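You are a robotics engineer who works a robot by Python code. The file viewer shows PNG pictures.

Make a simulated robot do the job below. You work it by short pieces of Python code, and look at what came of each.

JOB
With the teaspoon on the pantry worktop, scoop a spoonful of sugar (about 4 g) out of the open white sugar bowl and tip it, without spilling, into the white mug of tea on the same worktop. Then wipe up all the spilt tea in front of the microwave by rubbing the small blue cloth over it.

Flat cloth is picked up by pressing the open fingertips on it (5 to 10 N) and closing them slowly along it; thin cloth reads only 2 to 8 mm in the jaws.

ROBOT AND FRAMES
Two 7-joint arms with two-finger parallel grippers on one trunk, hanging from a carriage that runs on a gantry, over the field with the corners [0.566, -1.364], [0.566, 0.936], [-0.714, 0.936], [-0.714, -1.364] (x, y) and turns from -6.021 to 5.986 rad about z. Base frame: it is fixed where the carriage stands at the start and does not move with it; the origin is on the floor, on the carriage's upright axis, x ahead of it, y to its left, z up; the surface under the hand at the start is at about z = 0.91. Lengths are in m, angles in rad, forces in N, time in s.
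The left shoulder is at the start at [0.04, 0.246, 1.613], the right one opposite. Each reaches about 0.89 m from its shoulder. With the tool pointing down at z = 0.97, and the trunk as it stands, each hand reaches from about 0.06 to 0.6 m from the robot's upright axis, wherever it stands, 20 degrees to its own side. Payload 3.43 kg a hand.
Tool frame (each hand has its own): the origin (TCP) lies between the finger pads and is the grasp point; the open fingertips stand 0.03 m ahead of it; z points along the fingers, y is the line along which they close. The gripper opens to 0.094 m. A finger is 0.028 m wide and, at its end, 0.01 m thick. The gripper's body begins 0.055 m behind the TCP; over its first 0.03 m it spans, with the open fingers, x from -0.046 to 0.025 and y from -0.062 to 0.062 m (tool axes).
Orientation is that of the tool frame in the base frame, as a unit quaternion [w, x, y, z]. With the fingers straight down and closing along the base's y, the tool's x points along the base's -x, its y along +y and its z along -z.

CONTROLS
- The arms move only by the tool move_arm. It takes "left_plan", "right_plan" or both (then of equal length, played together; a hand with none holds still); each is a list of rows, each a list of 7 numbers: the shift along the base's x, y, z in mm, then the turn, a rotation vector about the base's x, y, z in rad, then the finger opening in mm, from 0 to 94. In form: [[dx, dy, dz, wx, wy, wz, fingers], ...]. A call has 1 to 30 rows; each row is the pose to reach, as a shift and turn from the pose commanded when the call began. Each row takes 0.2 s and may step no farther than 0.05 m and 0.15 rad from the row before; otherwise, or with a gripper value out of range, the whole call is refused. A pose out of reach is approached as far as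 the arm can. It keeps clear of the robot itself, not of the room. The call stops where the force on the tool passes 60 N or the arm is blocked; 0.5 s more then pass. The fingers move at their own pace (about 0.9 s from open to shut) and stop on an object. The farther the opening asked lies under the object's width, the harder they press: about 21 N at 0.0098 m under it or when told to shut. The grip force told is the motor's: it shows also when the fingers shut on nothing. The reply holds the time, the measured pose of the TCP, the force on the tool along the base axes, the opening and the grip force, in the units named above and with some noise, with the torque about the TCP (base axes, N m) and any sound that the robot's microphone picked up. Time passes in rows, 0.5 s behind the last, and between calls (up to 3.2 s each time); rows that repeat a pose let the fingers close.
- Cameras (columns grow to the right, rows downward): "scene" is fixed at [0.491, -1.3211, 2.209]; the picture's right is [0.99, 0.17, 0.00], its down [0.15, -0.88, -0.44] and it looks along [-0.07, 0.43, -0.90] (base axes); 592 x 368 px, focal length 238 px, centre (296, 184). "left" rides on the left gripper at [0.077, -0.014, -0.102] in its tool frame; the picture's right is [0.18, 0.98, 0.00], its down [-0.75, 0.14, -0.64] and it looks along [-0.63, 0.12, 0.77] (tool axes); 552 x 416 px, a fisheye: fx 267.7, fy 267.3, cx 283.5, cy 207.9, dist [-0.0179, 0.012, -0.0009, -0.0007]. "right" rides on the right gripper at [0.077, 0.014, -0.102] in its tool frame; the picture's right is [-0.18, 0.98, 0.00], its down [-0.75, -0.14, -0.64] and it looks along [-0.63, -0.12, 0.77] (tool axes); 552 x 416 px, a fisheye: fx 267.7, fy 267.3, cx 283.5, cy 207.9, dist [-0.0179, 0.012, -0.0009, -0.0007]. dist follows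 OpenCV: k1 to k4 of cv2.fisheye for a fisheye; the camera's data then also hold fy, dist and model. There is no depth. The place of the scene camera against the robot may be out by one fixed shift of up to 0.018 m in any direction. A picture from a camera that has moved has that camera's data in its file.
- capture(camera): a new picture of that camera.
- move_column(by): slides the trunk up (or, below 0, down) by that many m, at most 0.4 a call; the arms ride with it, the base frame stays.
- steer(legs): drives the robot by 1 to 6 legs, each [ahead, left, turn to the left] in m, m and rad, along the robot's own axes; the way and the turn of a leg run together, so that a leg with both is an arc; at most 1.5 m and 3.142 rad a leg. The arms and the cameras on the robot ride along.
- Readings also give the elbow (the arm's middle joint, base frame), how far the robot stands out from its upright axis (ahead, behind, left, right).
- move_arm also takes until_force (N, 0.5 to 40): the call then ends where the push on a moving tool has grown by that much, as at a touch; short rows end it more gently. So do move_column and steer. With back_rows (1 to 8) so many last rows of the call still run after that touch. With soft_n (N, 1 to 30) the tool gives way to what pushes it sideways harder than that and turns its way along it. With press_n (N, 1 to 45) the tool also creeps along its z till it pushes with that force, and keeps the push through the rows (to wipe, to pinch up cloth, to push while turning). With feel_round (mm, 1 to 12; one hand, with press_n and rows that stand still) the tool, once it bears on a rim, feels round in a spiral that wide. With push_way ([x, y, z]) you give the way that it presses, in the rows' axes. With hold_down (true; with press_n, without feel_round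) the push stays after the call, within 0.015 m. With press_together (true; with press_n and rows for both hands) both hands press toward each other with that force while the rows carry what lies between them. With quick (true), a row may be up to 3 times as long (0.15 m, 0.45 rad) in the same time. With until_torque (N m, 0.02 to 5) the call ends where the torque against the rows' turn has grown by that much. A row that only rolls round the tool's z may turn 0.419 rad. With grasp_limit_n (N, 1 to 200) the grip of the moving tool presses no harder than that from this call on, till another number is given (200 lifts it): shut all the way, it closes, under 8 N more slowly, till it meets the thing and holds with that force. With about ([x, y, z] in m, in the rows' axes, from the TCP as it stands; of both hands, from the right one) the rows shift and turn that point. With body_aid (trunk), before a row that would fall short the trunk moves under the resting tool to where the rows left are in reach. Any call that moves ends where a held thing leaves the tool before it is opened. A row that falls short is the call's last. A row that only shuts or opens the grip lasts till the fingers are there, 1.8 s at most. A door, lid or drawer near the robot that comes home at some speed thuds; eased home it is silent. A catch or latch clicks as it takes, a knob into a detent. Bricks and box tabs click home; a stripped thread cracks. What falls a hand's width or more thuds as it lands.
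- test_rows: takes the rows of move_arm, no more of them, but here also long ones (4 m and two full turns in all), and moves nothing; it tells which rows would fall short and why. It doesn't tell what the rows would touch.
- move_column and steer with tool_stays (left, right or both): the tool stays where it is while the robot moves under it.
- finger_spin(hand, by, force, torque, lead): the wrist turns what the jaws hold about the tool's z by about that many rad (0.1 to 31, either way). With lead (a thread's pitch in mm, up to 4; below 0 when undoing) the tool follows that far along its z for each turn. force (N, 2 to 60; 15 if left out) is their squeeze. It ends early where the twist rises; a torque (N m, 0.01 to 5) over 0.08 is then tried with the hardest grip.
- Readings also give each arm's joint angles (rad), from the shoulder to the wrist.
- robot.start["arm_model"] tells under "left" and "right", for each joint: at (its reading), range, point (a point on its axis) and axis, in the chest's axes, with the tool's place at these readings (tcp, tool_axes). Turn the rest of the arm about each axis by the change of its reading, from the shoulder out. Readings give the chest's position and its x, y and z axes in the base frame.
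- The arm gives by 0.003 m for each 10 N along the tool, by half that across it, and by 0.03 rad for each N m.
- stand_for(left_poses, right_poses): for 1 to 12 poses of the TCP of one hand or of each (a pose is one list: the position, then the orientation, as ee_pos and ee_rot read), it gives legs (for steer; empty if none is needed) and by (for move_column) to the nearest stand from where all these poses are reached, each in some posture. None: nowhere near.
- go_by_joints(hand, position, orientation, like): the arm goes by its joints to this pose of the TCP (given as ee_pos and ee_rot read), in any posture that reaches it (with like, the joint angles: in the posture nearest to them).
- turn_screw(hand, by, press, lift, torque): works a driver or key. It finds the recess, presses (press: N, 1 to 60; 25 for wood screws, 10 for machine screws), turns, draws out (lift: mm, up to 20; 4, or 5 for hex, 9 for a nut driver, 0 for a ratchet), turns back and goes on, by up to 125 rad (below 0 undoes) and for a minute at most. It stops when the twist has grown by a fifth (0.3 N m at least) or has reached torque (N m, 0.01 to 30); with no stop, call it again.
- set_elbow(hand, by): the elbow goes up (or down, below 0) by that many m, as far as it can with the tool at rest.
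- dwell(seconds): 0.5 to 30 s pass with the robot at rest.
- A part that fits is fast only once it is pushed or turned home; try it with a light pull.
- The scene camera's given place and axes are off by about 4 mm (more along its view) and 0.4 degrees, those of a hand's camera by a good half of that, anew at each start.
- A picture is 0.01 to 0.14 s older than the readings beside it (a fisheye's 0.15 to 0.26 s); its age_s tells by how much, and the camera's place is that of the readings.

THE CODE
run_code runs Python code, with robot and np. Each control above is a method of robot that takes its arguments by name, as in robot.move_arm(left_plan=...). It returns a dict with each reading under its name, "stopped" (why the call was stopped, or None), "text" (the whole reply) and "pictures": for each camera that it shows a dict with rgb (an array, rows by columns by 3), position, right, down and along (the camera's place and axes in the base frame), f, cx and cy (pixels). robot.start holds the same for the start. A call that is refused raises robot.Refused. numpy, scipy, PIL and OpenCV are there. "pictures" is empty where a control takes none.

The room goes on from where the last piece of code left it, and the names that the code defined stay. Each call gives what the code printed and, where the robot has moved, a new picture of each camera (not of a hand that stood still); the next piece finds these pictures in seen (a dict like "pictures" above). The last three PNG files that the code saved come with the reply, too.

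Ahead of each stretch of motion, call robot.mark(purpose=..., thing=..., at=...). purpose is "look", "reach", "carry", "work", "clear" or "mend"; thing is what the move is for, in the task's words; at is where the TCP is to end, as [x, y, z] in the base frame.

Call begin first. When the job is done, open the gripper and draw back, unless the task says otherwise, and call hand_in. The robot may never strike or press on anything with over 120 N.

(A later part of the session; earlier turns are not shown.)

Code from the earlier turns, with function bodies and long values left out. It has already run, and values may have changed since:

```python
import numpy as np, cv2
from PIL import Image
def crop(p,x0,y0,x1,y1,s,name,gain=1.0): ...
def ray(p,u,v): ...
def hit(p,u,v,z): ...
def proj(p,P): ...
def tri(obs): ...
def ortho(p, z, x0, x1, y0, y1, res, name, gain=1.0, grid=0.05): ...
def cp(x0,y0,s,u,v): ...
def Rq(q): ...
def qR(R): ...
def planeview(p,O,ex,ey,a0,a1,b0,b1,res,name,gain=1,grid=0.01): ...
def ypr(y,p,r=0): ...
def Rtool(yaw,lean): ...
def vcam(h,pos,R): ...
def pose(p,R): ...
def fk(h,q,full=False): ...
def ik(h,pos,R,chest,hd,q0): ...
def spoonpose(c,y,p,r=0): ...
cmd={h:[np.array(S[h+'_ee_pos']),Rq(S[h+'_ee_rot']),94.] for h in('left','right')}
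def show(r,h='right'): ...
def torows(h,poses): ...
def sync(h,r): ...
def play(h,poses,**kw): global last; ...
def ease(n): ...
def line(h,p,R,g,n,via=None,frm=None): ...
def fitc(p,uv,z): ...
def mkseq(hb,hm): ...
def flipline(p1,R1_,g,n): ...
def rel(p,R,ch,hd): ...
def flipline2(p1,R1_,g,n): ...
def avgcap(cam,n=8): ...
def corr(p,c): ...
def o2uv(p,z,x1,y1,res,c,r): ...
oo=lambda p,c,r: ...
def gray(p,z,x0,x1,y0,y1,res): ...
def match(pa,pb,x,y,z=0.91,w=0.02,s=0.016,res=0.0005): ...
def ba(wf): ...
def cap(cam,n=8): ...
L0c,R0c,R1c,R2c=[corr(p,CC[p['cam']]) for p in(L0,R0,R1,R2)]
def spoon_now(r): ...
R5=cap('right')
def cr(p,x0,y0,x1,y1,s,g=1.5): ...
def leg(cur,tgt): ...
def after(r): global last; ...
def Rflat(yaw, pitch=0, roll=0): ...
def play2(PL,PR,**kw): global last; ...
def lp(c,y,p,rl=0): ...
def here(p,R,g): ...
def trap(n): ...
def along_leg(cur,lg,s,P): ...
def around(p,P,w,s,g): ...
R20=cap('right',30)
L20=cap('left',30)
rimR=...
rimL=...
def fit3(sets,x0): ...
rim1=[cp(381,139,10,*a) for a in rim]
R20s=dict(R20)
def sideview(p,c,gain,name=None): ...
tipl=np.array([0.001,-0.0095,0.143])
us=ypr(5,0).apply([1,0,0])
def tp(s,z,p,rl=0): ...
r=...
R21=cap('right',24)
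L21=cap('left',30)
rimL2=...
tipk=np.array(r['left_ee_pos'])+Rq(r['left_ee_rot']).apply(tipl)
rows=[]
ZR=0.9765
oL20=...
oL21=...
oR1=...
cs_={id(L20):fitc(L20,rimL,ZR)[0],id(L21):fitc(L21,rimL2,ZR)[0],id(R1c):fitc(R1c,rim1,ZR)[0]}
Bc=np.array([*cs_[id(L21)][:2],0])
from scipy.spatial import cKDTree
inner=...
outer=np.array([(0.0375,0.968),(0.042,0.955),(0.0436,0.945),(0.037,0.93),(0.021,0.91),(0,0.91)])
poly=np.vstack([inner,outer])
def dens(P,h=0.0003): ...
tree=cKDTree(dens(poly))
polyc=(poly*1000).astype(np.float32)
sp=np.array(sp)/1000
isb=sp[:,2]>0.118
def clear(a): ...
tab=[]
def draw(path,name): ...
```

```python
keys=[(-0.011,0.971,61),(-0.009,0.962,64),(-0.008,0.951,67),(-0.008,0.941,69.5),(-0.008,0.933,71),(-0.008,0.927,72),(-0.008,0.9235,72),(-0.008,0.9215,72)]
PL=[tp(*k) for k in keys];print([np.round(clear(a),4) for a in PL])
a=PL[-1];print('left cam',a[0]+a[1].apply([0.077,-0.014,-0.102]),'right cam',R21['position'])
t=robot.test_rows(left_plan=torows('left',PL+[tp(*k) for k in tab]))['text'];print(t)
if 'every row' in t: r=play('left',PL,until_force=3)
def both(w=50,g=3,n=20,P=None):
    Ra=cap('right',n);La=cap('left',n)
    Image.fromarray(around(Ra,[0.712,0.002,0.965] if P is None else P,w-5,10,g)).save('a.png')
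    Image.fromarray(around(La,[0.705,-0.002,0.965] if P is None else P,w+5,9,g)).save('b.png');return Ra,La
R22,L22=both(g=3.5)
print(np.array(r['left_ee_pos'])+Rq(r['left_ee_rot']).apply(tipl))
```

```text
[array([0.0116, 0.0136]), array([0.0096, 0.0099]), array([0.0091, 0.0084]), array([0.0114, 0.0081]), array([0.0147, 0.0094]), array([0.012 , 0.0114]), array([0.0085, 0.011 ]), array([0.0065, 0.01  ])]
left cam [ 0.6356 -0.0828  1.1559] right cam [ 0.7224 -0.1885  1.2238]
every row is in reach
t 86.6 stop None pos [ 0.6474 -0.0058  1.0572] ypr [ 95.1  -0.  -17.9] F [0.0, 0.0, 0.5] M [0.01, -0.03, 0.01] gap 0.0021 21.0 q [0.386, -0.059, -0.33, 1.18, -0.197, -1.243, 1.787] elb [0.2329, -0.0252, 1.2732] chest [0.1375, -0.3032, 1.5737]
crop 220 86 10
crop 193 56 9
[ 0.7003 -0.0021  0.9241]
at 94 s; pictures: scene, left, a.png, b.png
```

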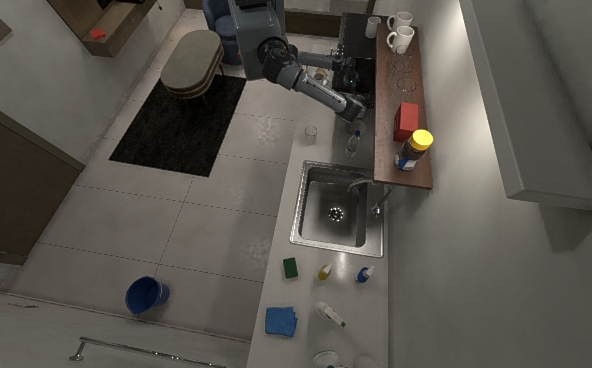

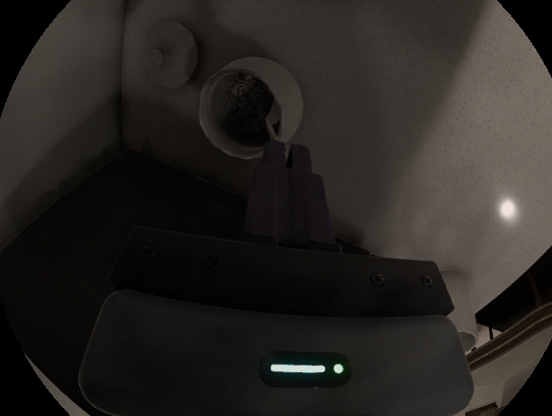

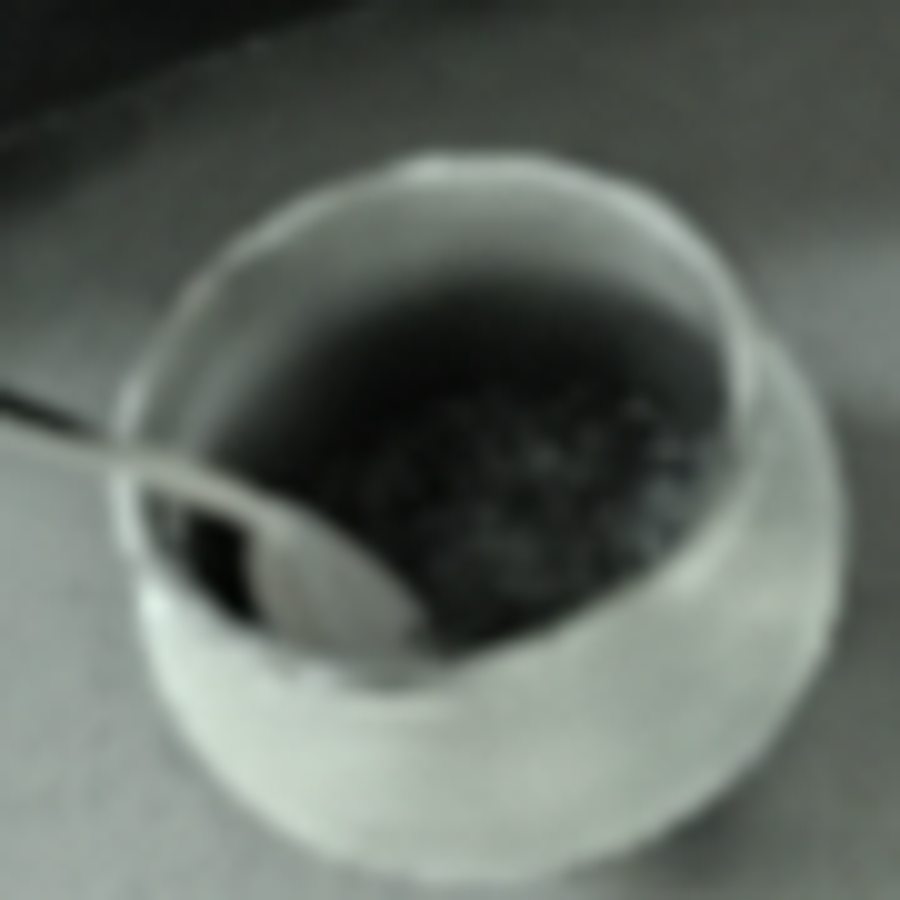

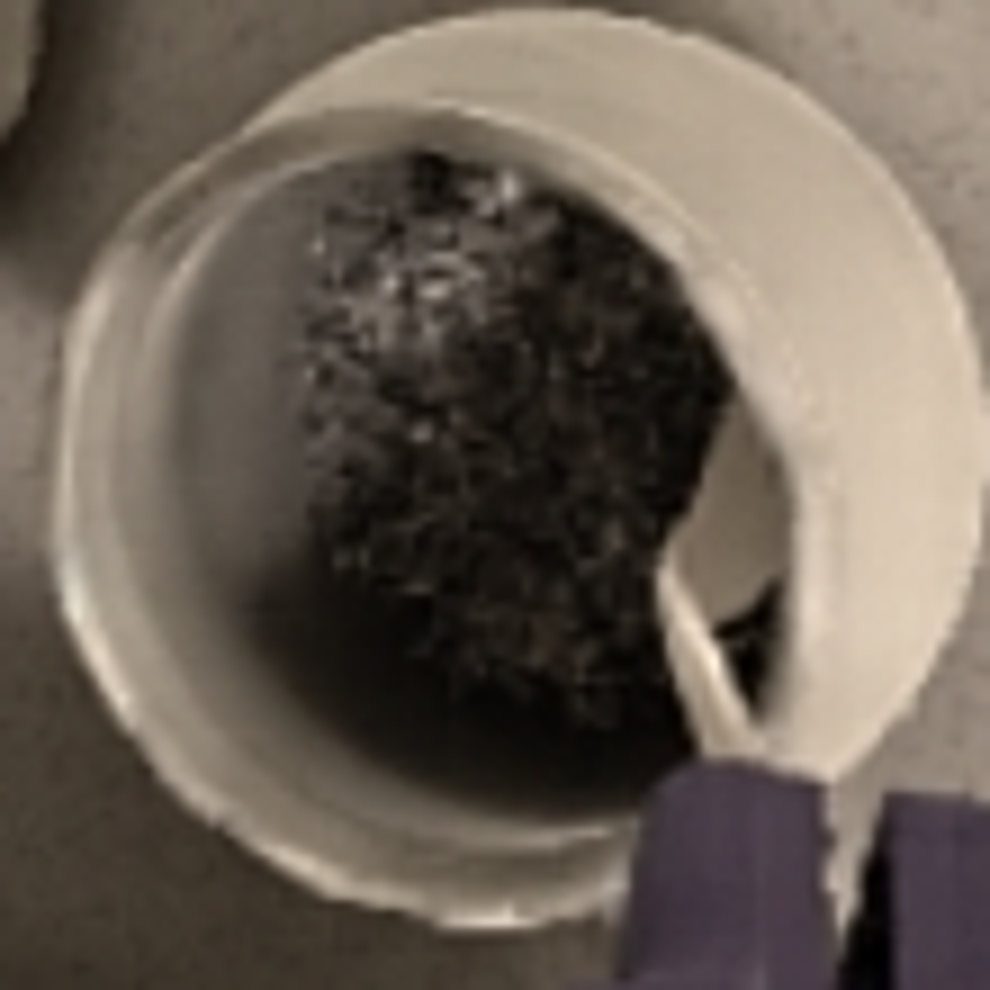

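```python
Wn=np.array(r['left_ee_pos'])+Rq(r['left_ee_rot']).apply(sp)
cR=fitc(R20,rimR,ZR)[0];Rs_=dict(R22);Rs_['position']=R22['position']+[Bc[0]-cR[0],Bc[1]-cR[1],0]
th=np.linspace(0,2*np.pi,40)
def ov(p,x0,y0,w,s,g,W):
    im=cr(p,x0,y0,x0+w,y0+w,s,g).copy()
    for P_,col in((W,(255,0,0)),(np.c_[Bc[0]+0.037*np.cos(th),Bc[1]+0.037*np.sin(th),0*th+ZR],(0,255,0)),(np.c_[Bc[0]+0.035*np.cos(th),Bc[1]+0.035*np.sin(th),0*th+0.935],(0,200,255))):
        for u,v in proj(p,P_):cv2.circle(im,(int((u+.5-x0)*s),int((v+.5-y0)*s)),1,col,-1)
    return im
Image.fromarray(np.hstack([ov(Rs_,210,76,110,7,3.5,Wn[sp[:,2]>0.031]),ov(L22,193,56,110,7,3.5,Wn[sp[:,2]>0.031])])).save('a.png')
uv=proj(Rs_,Wn);i=np.argmin(np.linalg.norm(uv-cp(220,86,10,428,615),axis=1));print(sp[i],Wn[i])
```

```text
[-0.005  -0.0097  0.14  ] [0.6991 0.0039 0.927 ]
at 94 s; pictures: a.png
```

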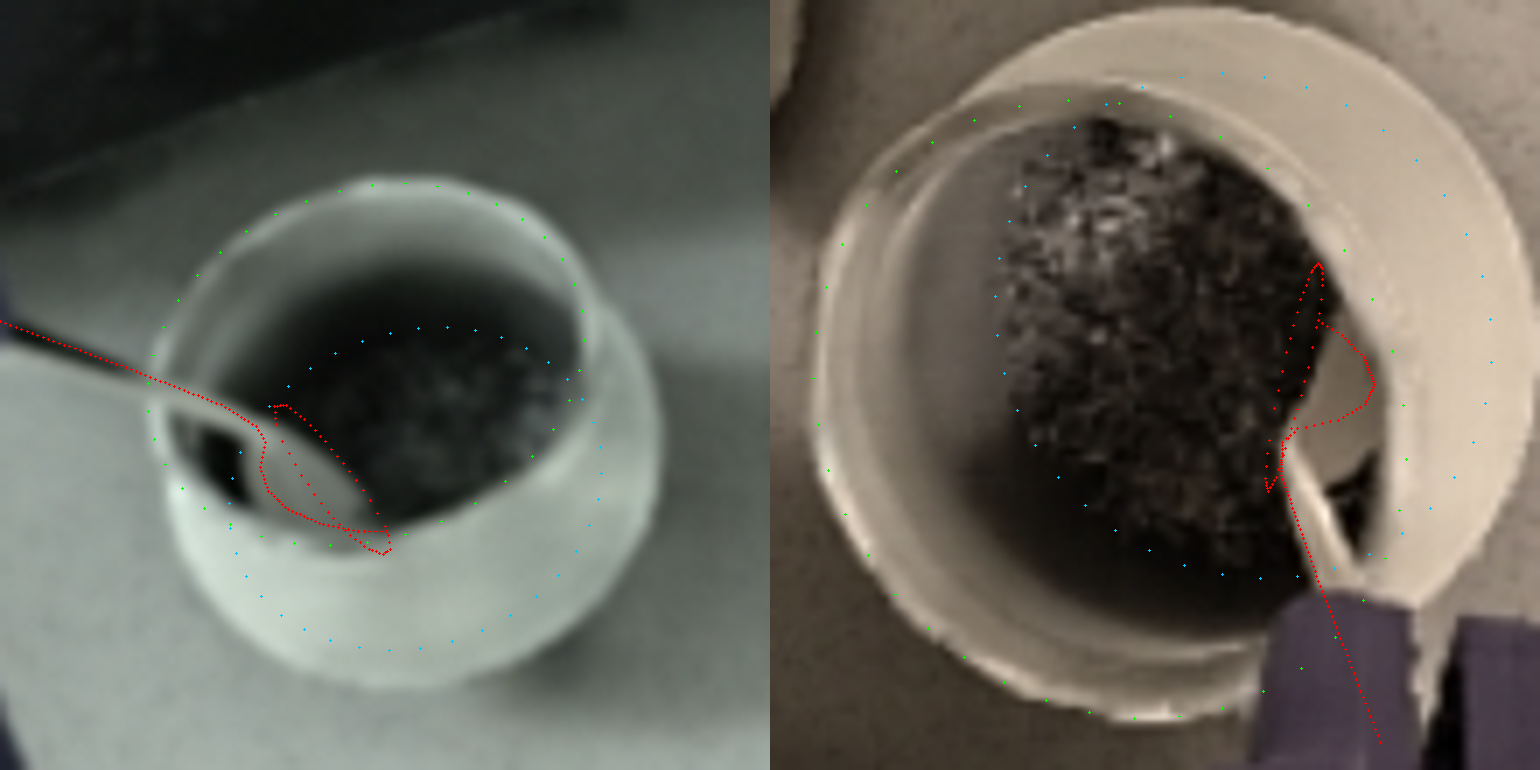

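```python
sp[:len(sp)-0,1]+=np.where(sp[:,2]>0.0301,0.0013,0);tipl=np.array([0.001,-0.0082,0.143]);cs=np.array([0.001,-0.010,0.121])
print(np.array(r['left_ee_pos'])-cmd['left'][0])
cmd['left'][0]=cmd['left'][0]+0.7*(np.array(r['left_ee_pos'])-cmd['left'][0])
keys=[(-0.007,0.9198,71),(-0.003,0.919,68),(0.002,0.9188,64.5),(0.008,0.9188,60),(0.014,0.9188,55.5),(0.019,0.9192,51.5),(0.023,0.922,48),(0.0258,0.925,45),(0.0283,0.928,42),(0.0313,0.932,38.7),(0.0338,0.936,35.3),(0.036,0.941,31.5),(0.037,0.947,27),(0.036,0.953,23),(0.033,0.96,18),(0.030,0.967,12.5),(0.029,0.974,7),(0.027,0.981,2),(0.025,0.988,-2),(0.023,0.993,-4),(0.022,0.995,-4.5)]
PL=[tp(*k) for k in keys];print([np.round(np.array(clear(a))*1000,1).tolist() for a in PL])
t=robot.test_rows(left_plan=torows('left',PL))['text'];print(t)
if 'every row' in t: r=play('left',PL)
R23,L23=both(g=3,n=5,P=[0.708,0,0.985])
print(np.array(r['left_ee_pos'])+Rq(r['left_ee_rot']).apply(tipl))
```

```text
[ 0.0004 -0.0013  0.0026]
[[4.8, 8.9], [4.0, 8.5], [3.8, 8.3], [3.8, 7.4], [3.8, 5.8], [3.2, 4.1], [2.8, 3.8], [2.5, 3.7], [2.4, 3.4], [2.3, 3.7], [2.4, 3.6], [2.6, 3.7], [2.9, 3.5], [2.8, 3.7], [3.1, 3.8], [3.6, 4.0], [5.4, 4.8], [9.7, 6.4], [15.4, 9.3], [20.4, 12.5], [22.6, 14.2]]
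every row is in reach
t 102.0 stop None pos [ 0.5881 -0.0093  0.9747] ypr [ 94.8   0.1 -94.5] F [0.3, -0.7, -0.7] M [-0.01, 0.04, -0.03] gap 0.0021 20.8 q [0.243, -0.061, -0.424, 0.461, 0.176, 0.932, 1.752] elb [0.1906, -0.0454, 1.2538] chest [0.1376, -0.3032, 1.5739]
crop 213 79 10
crop 227 55 9
[0.7296 0.0015 0.9942]
at 102 s; pictures: scene, left, a.png, b.png
```

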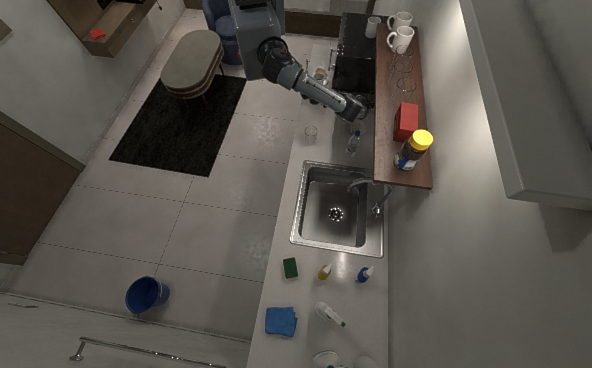

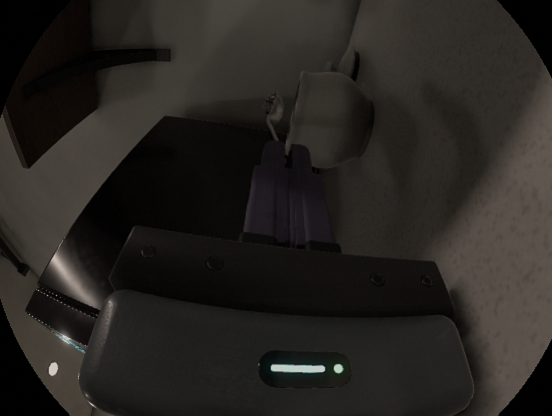

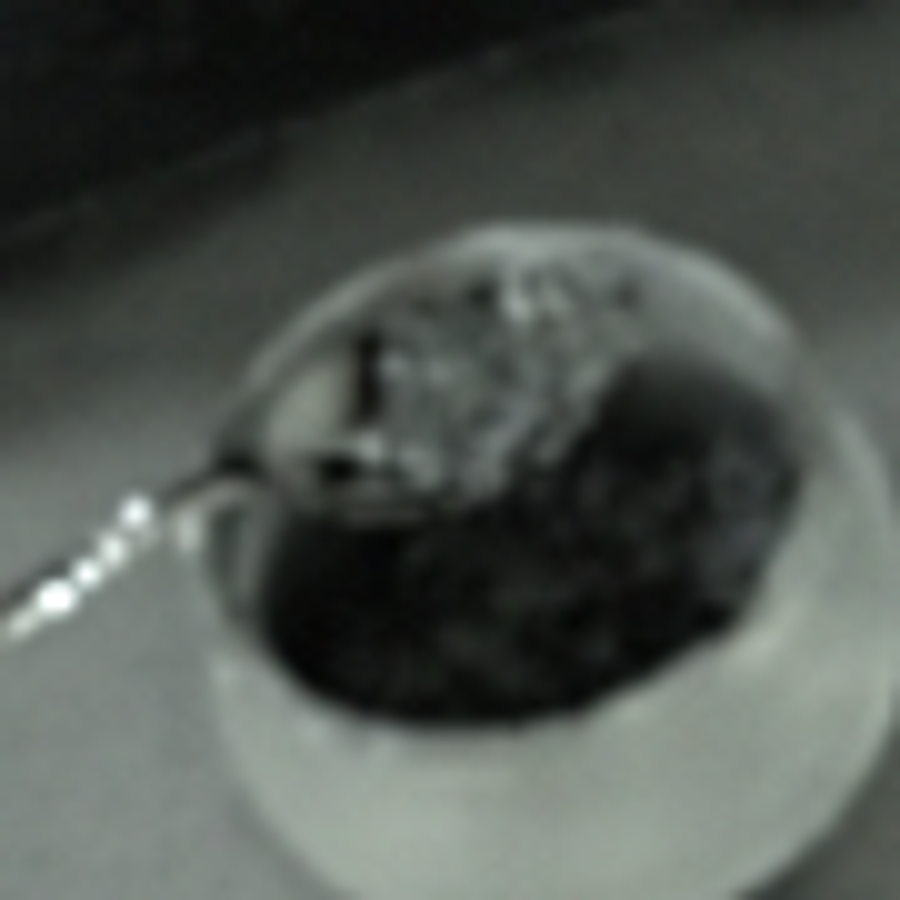

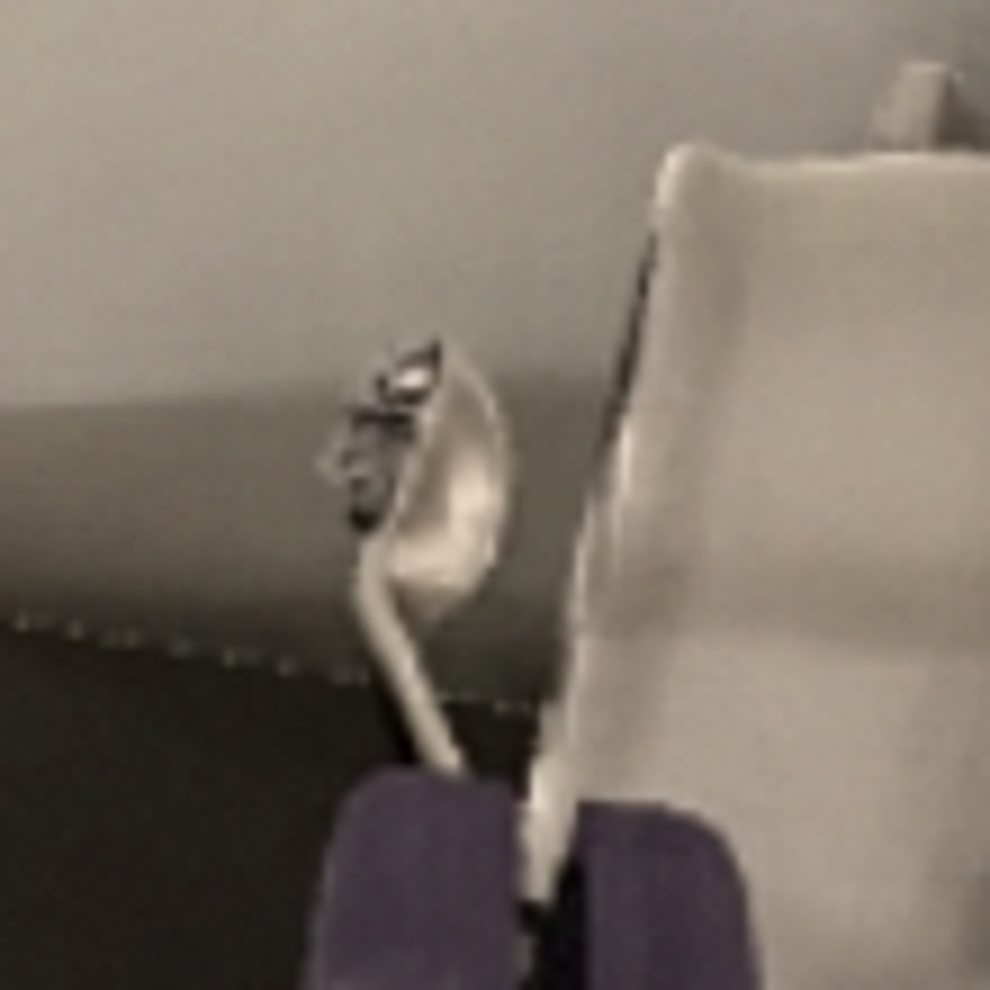

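```python
R23=cap('right',12);L23=cap('left',12)
pl23=np.array(r['left_ee_pos']);M=Rq(r['left_ee_rot']).as_matrix()
Rs_=dict(R23);Rs_['position']=R23['position']+[Bc[0]-cR[0],Bc[1]-cR[1],0]
i2=planeview(Rs_,pl23-M[:,1]*0.010,M[:,2],M[:,0],0.085,0.16,-0.028,0.025,0.0001,'a.png',3.5,0.005)
# end-on view in a plane across the line of sight through the heap
cpt=pl23+M@[0.001,0,0.128];d=cpt-L23['position'];d-=M[:,1]*(d@M[:,1]);d/=np.linalg.norm(d);ex=np.cross(M[:,1],d)
planeview(L23,cpt,ex,M[:,1],-0.03,0.03,-0.028,0.006,0.00006,'b.png',3.2,0.005);print(M.T@d,M.T@ex)
```

```text
[-0.3131 -0.      0.9497] [ 0.9497 -0.      0.3131]
at 102 s; pictures: a.png, b.png
```

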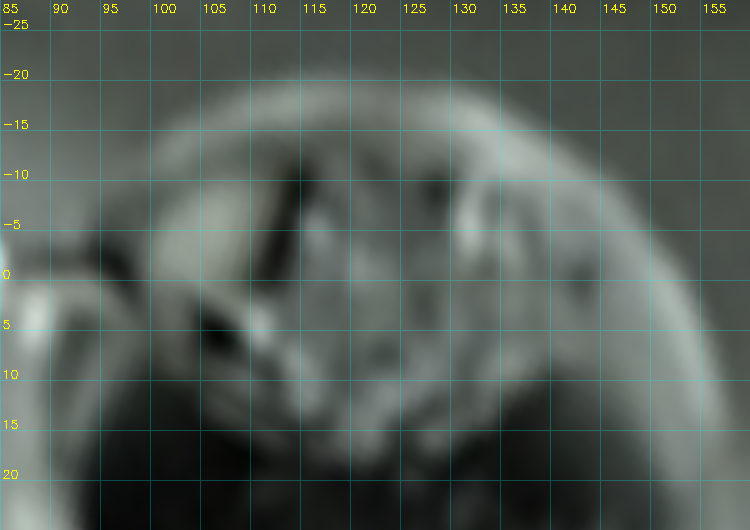

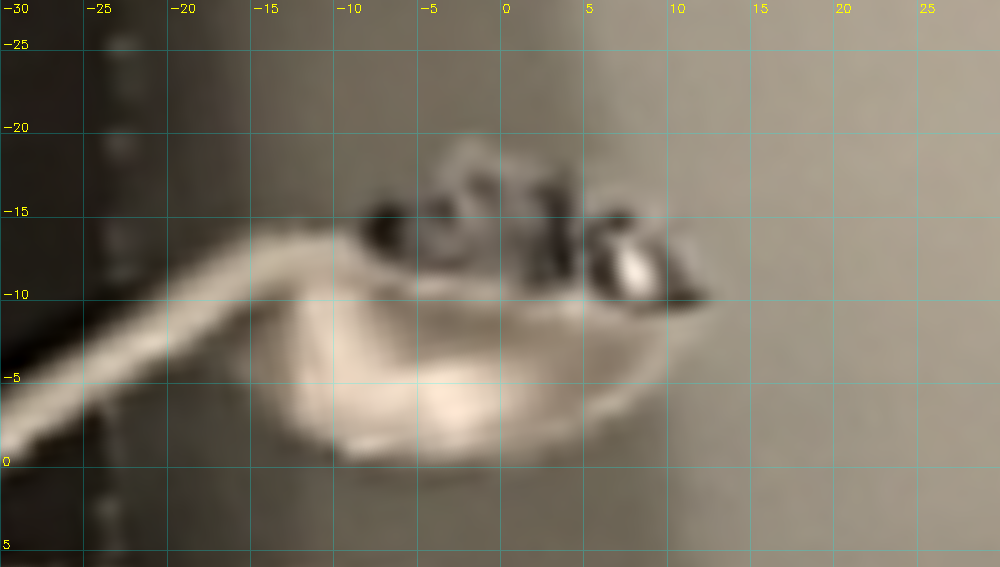

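```python
mugL=[cp(150,30,5,*a) for a in[(270,122),(190,143),(120,200),(75,280),(70,360),(105,450),(170,510),(300,543),(390,520),(460,460),(488,380),(488,300),(455,220),(400,165),(335,132)]]
mugR=[cp(0,0,2.4,*a) for a in[(160,705),(143,715),(143,750),(165,795),(205,832),(245,843),(262,825),(255,785),(230,745),(195,715)]]
MG,sd=fit3([(L0c,mugL),(R5,mugR)],[0.405,0.145,1.005,0.037]);print(MG,sd)
for z in(1.0,1.005,1.01):print(z,fitc(L0c,mugL,z),fitc(R5,mugR,z))
tea=[cp(150,30,5,*a) for a in[(228,148),(185,205),(171,275),(190,345),(240,402),(320,431),(400,422),(470,372)]]
for z in(0.93,0.94,0.95,0.96):print('tea',z,fitc(L0c,tea,z))
def mj(n):
    t=np.arange(1,n+1)/n;return 0.5-0.5*np.cos(np.pi*t)
cA=cmd['left'][0]+cmd['left'][1].apply(cs);cB=np.array([Bc[0]-0.002,Bc[1],1.046])
PL=[lp(cA+(cB-cA)*s,5,-4.5-4*s) for s in mj(12)]
def carry(cB,cM,n=30):
    via=np.array([0.50,-0.01,1.05]);out=[]
    for s in mj(n): out.append(lp((1-s)**2*cB+2*s*(1-s)*via+s*s*cM,5+17*s,-8.5))
    return out
cM=np.array([MG[0]-0.004,MG[1]-0.002,MG[2]+0.032])
t=robot.test_rows(left_plan=torows('left',PL+carry(cB,cM,15)))['text'];print(t)
if 'every row' in t:
    robot.mark(purpose='carry',thing='spoonful of sugar to the mug of tea',at=lp(cM,22,-8.5)[0].tolist())
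    r=play('left',PL)
    R24,L24=both(g=2.6,n=5,P=cB-[0,0,0.02])
```

```text
[0.4072 0.1422 1.0001 0.0388] 0.0012456683231100059
1.0 (array([0.4071, 0.1422, 0.0386]), np.float64(0.0004161676635541869)) (array([0.4072, 0.1425, 0.0391]), np.float64(0.0018533923956086623))
1.005 (array([0.4054, 0.1435, 0.0377]), np.float64(0.0004066481414764694)) (array([0.4096, 0.1337, 0.0379]), np.float64(0.0017928084575357585))
1.01 (array([0.4038, 0.1448, 0.0368]), np.float64(0.0003971286193987509)) (array([0.4121, 0.125 , 0.0366]), np.float64(0.001732224519462854))
tea 0.93 (array([0.4126, 0.1372, 0.0381]), np.float64(8.965994242988049e-05))
tea 0.94 (array([0.4099, 0.1393, 0.0368]), np.float64(8.655307620058018e-05))
tea 0.95 (array([0.4072, 0.1414, 0.0355]), np.float64(8.344620997127978e-05))
tea 0.96 (array([0.4045, 0.1435, 0.0341]), np.float64(8.033934374197388e-05))
every row is in reach
t 104.9 stop None pos [ 0.588  -0.0097  1.0171] ypr [ 95.   -0.1 -98.4] F [-1.3, 0.1, -1.3] M [-0.04, 0.06, -0.03] gap 0.0021 21.4 q [0.115, 0.009, -0.452, 0.78, 0.194, 0.82, 1.752] elb [0.1413, -0.0458, 1.2446] chest [0.1375, -0.3032, 1.5739]
crop 201 57 10
crop 237 57 9
at 105 s; pictures: scene, left, a.png, b.png
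```

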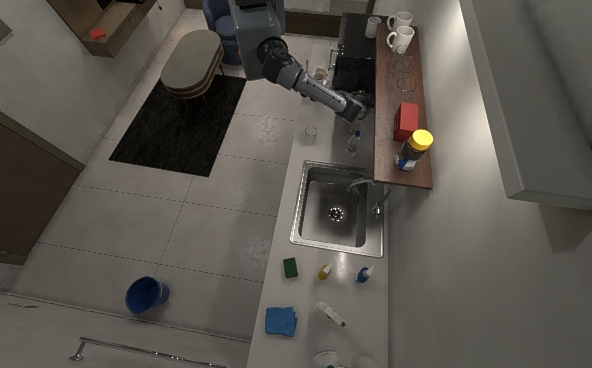

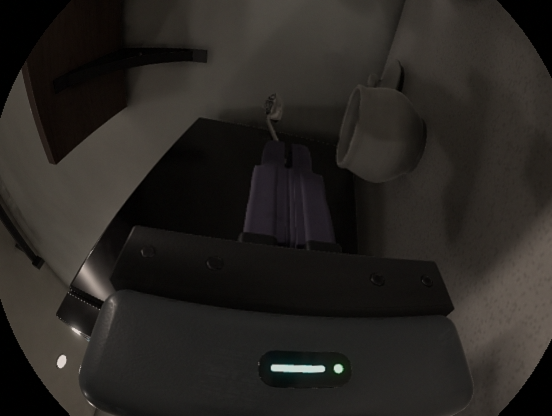

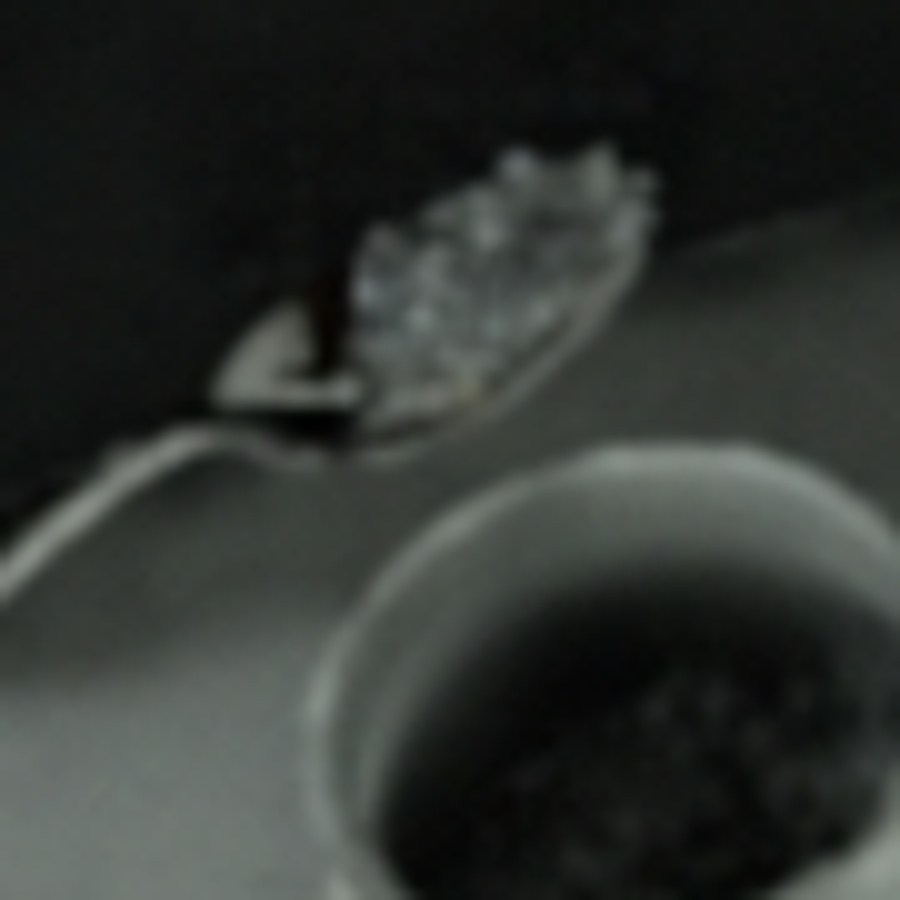

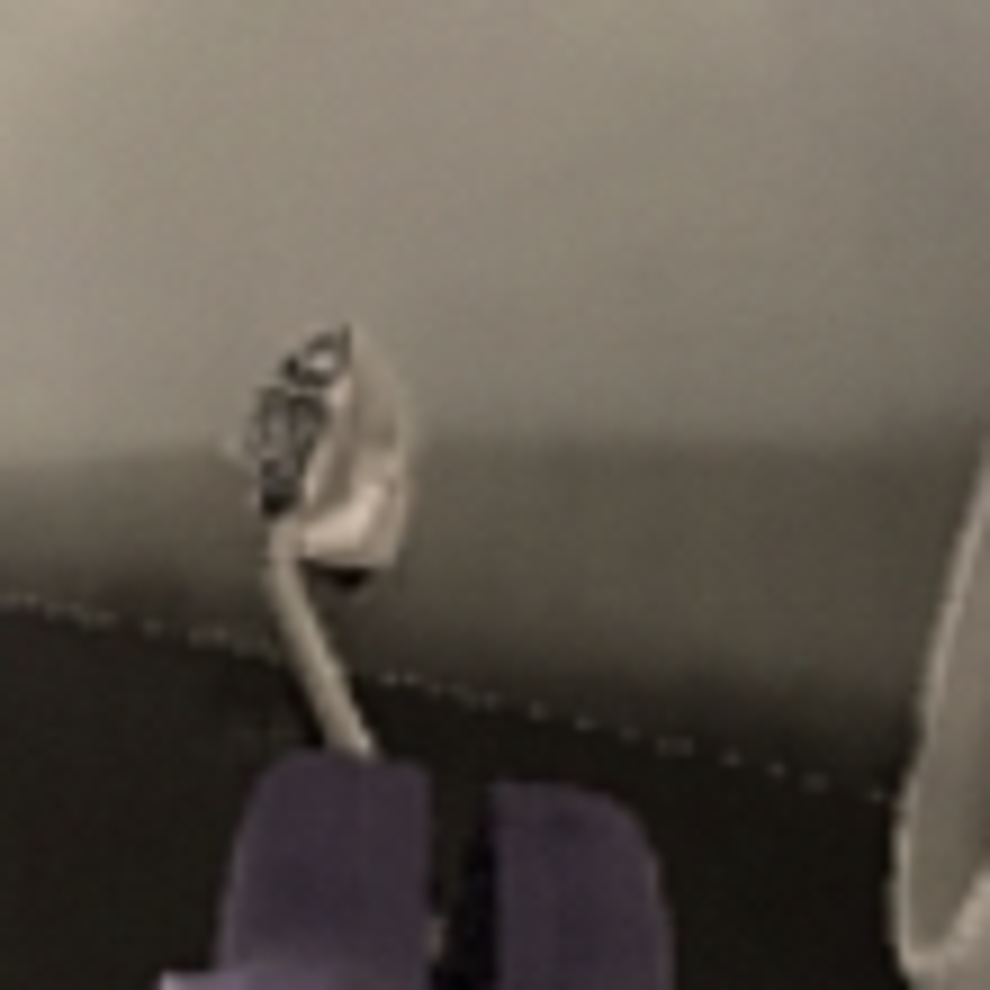

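```python
R24=cap('right',24);L24=cap('left',24)
pl24=np.array(r['left_ee_pos']);M=Rq(r['left_ee_rot']).as_matrix()
Rs_=dict(R24);Rs_['position']=R24['position']+[Bc[0]-cR[0],Bc[1]-cR[1],0]
g=R24['rgb'].astype(np.float32);Rs_['rgb']=g+1.5*(g-cv2.GaussianBlur(g,(0,0),1.3))
planeview(Rs_,pl24-M[:,1]*0.010,M[:,2],M[:,0],0.085,0.16,-0.028,0.025,0.00008,'a.png',3.5,0.005)
d=pl24+M@cs-Rs_['position'];print(M.T@d/np.linalg.norm(d))
cpt=pl24+M@[0.001,0,0.128];d=cpt-L24['position'];d-=M[:,1]*(d@M[:,1]);d/=np.linalg.norm(d);ex=np.cross(M[:,1],d)
planeview(L24,cpt,ex,M[:,1],-0.03,0.03,-0.028,0.006,0.00006,'b.png',3.2,0.005)
# volume under a heap surface
zz,xx=np.meshgrid(np.arange(100,143.5,0.5),np.arange(-14,14.1,0.5))
w=np.interp(zz,[100,103,110,118,126,134,140,143],[2,8,12.5,13.7,12.8,10,6,1]);dep=np.interp(zz,[100,104,110,117,126,134,140,143],[0,5,8.3,9.3,8.3,5.7,2.5,0])
q=np.clip(1-(xx/w)**2,0,1);floor=-dep*q**0.8
for hp,z0 in((6,121),(7.5,119),(8.5,117)):
    top=np.minimum.reduce([np.full_like(zz,hp),(zz-z0)*0.8,2.5+(w-abs(xx))*0.75])
    print(hp,z0,np.sum(np.clip(top-floor,0,None)*(q>0))*0.25/1000,'level',-floor.sum()*0.25/1000)
```

```text
[-0.7327  0.6737 -0.0961]
6 121 4.533828684268312 level 4.553293135871896
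7.5 119 5.282871727692379 level 4.553293135871896
8.5 117 5.972872352886312 level 4.553293135871896
at 105 s; pictures: a.png, b.png
```

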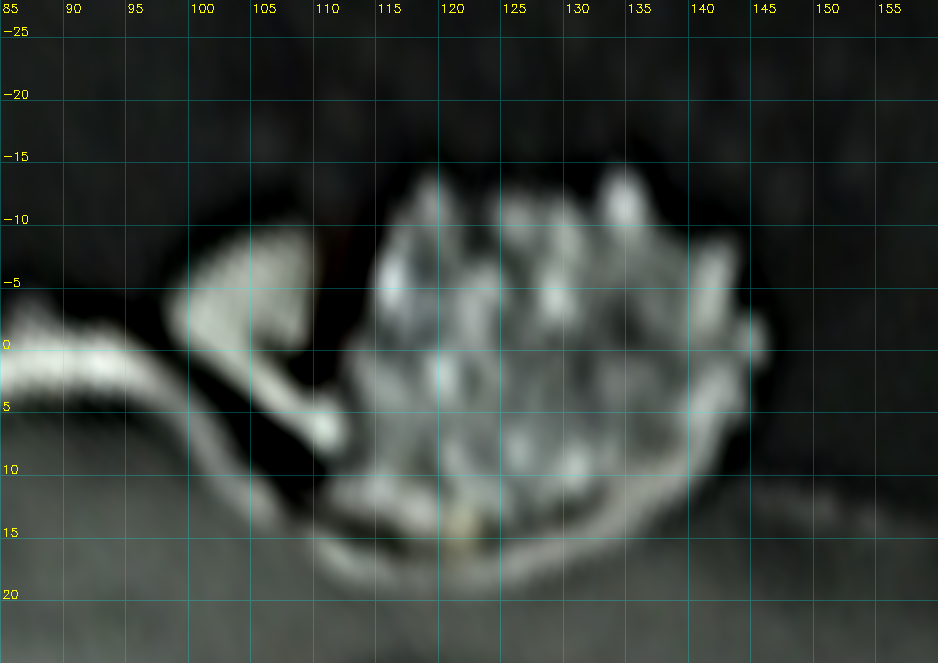

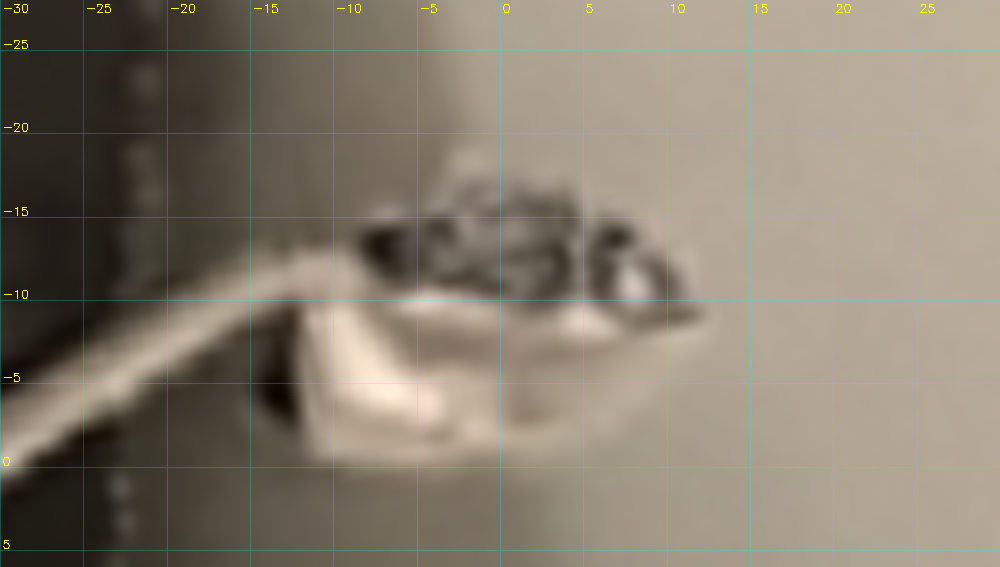

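```python
cM=np.array([MG[0]-0.004,MG[1]-0.001,1.034])
PL=carry(cB,cM,30)
t=robot.test_rows(left_plan=torows('left',PL))['text'];print(t)
if 'every row' in t: r=play('left',PL)
R25=cap('right',10);L25=cap('left',10)
Image.fromarray(np.hstack([cr(L24,255,85,300,145,10,2.6),cr(L25,255,85,300,145,10,2.0)])).save('c.png')
Image.fromarray(around(R25,cM-[0,0,0.03],45,10,1.6)).save('a.png')
crop(L25,220,30,460,220,4.5,'b.png',1.8)
```

```text
every row is in reach
t 111.1 stop None pos [0.2936 0.0981 1.0044] ypr [112.1   0.1 -98.3] F [0.1, 0.8, -1.2] M [0.0, 0.03, -0.01] gap 0.0021 20.9 q [-0.501, 0.201, -0.194, 1.216, 0.452, 0.967, 1.997] elb [-0.0689, -0.0567, 1.2674] chest [0.1375, -0.3031, 1.5736]
crop 26 83 10
at 111 s; pictures: scene, left, c.png, a.png, b.png
```

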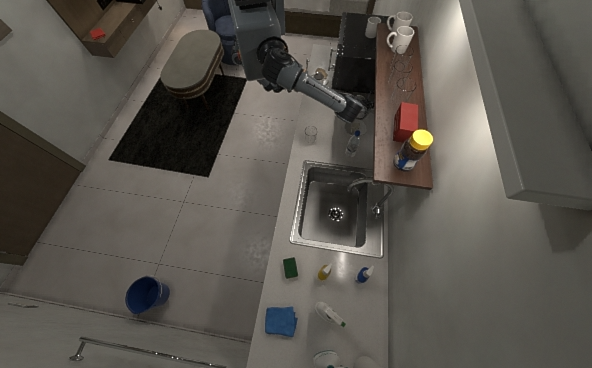

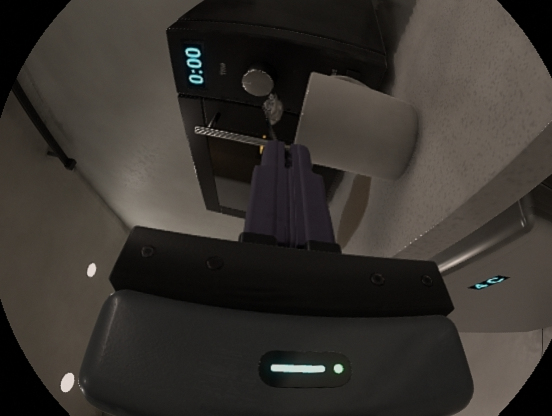

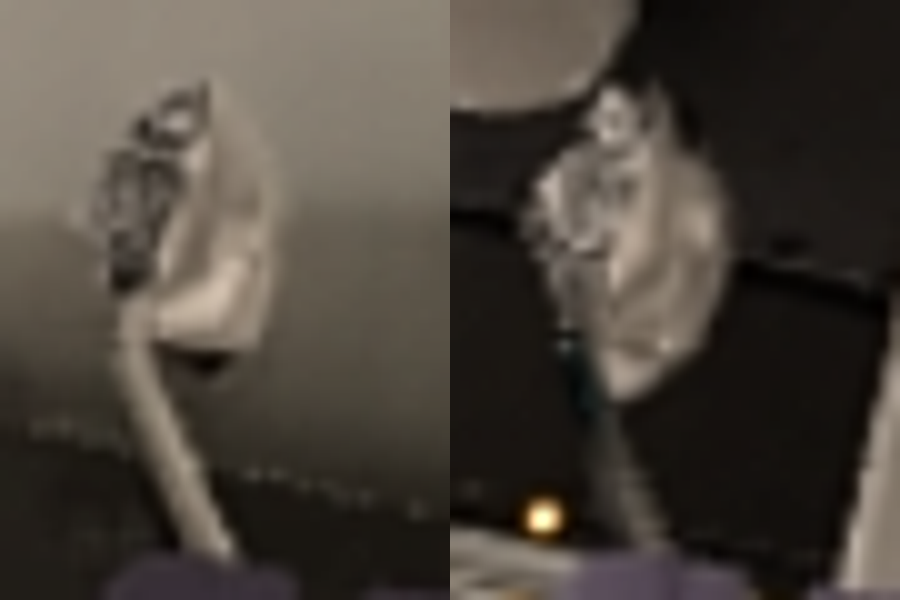

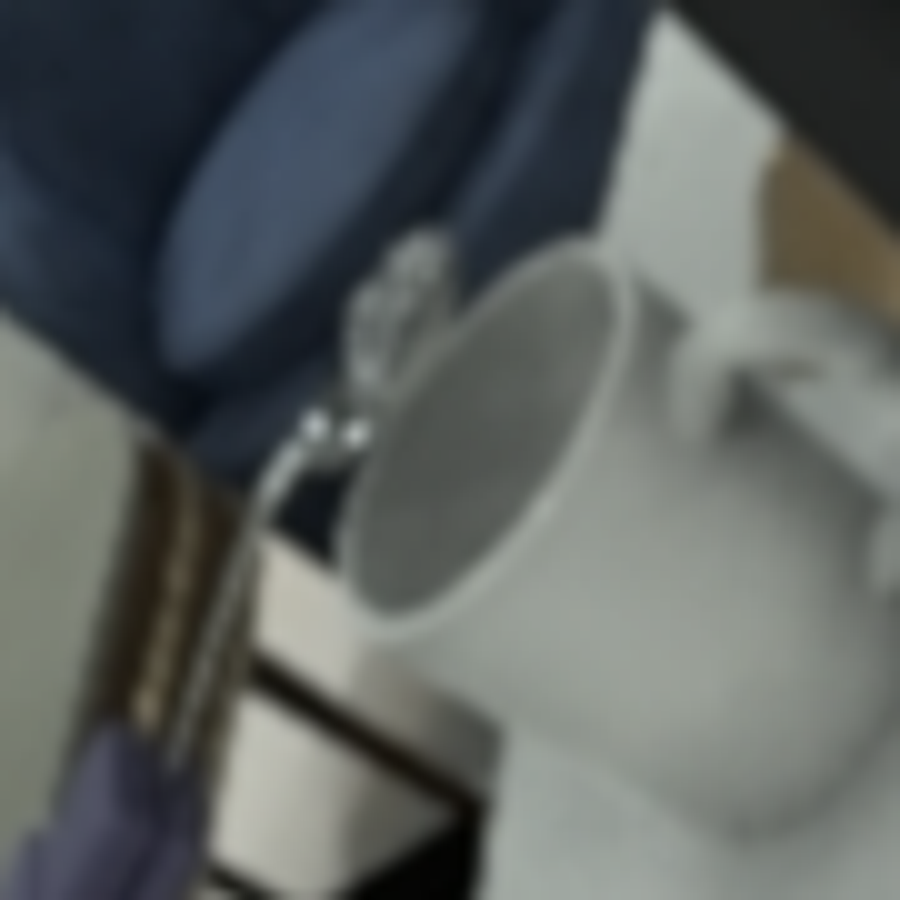

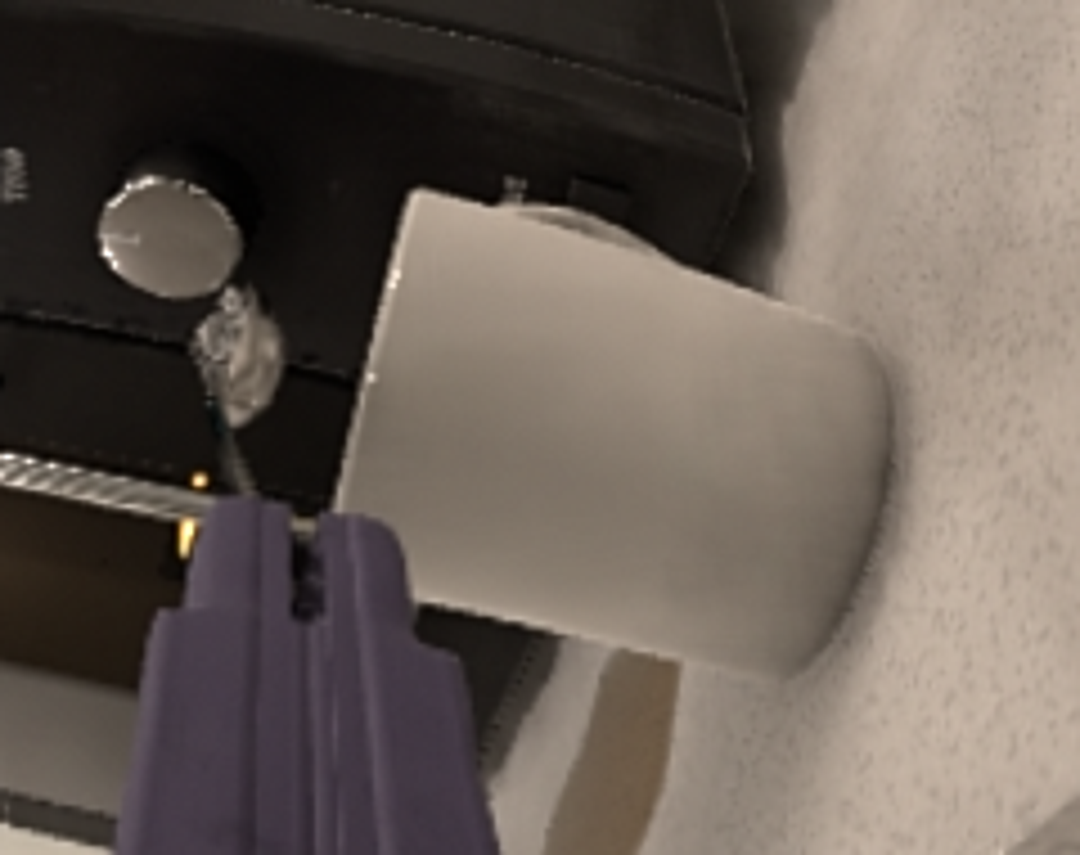

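```python
um=ypr(22,0).apply([1,0,0]);vm=np.cross([0,0,1],um)
mc=np.array([MG[0],MG[1],0])
print('rim z from left view',[ (L25['position']+ray(L25,*cp(220,30,4.5,412,190))*d_).round(4) for d_ in(0.232,0.24)])
cT=mc-um*0.004+vm*0.004+[0,0,1.003]
PL=[lp(cM+(cT-cM)*s,22,-8.5+18.5*s,8*s*s) for s in mj(10)]
cT2=cT+[0,0,-0.006]
PL+=[lp(cT+(cT2-cT)*s,22,10+10*s,8+122*s) for s in trap(19)]
t=robot.test_rows(left_plan=torows('left',PL))['text'];print(t)
print('cam low',min((a[0]+a[1].apply([0.1,-0.014,-0.102]))[2] for a in PL),(PL[-5][0]+PL[-5][1].apply([0.1,-0.014,-0.102])))
if 'every row' in t:
    robot.mark(purpose='work',thing='tip the sugar into the mug of tea',at=PL[-1][0].tolist())
    r=play('left',PL)
R26=cap('right',10);L26=cap('left',10)
Image.fromarray(around(R26,cM-[0,0,0.05],70,7,1.6)).save('a.png')
crop(L26,160,0,420,220,4.5,'b.png',1.8)
```

```text
rim z from left view [array([0.423 , 0.1096, 1.0061]), array([0.4299, 0.1138, 1.0062])]
every row is in reach
cam low 0.9674798407563996 [0.1678 0.0792 0.9773]
t 117.2 stop None pos [0.2951 0.1094 1.0435] ypr [-46.3 -46.1  61.1] F [0.6, -0.1, -0.1] M [0.05, -0.01, -0.02] gap 0.0021 20.6 q [-0.576, 0.742, -0.637, 1.77, 0.763, 0.045, -0.096] elb [-0.1196, 0.0885, 1.3403] chest [0.1374, -0.3029, 1.5737]
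crop 9 63 7
at 117 s; pictures: scene, left, a.png, b.png
```

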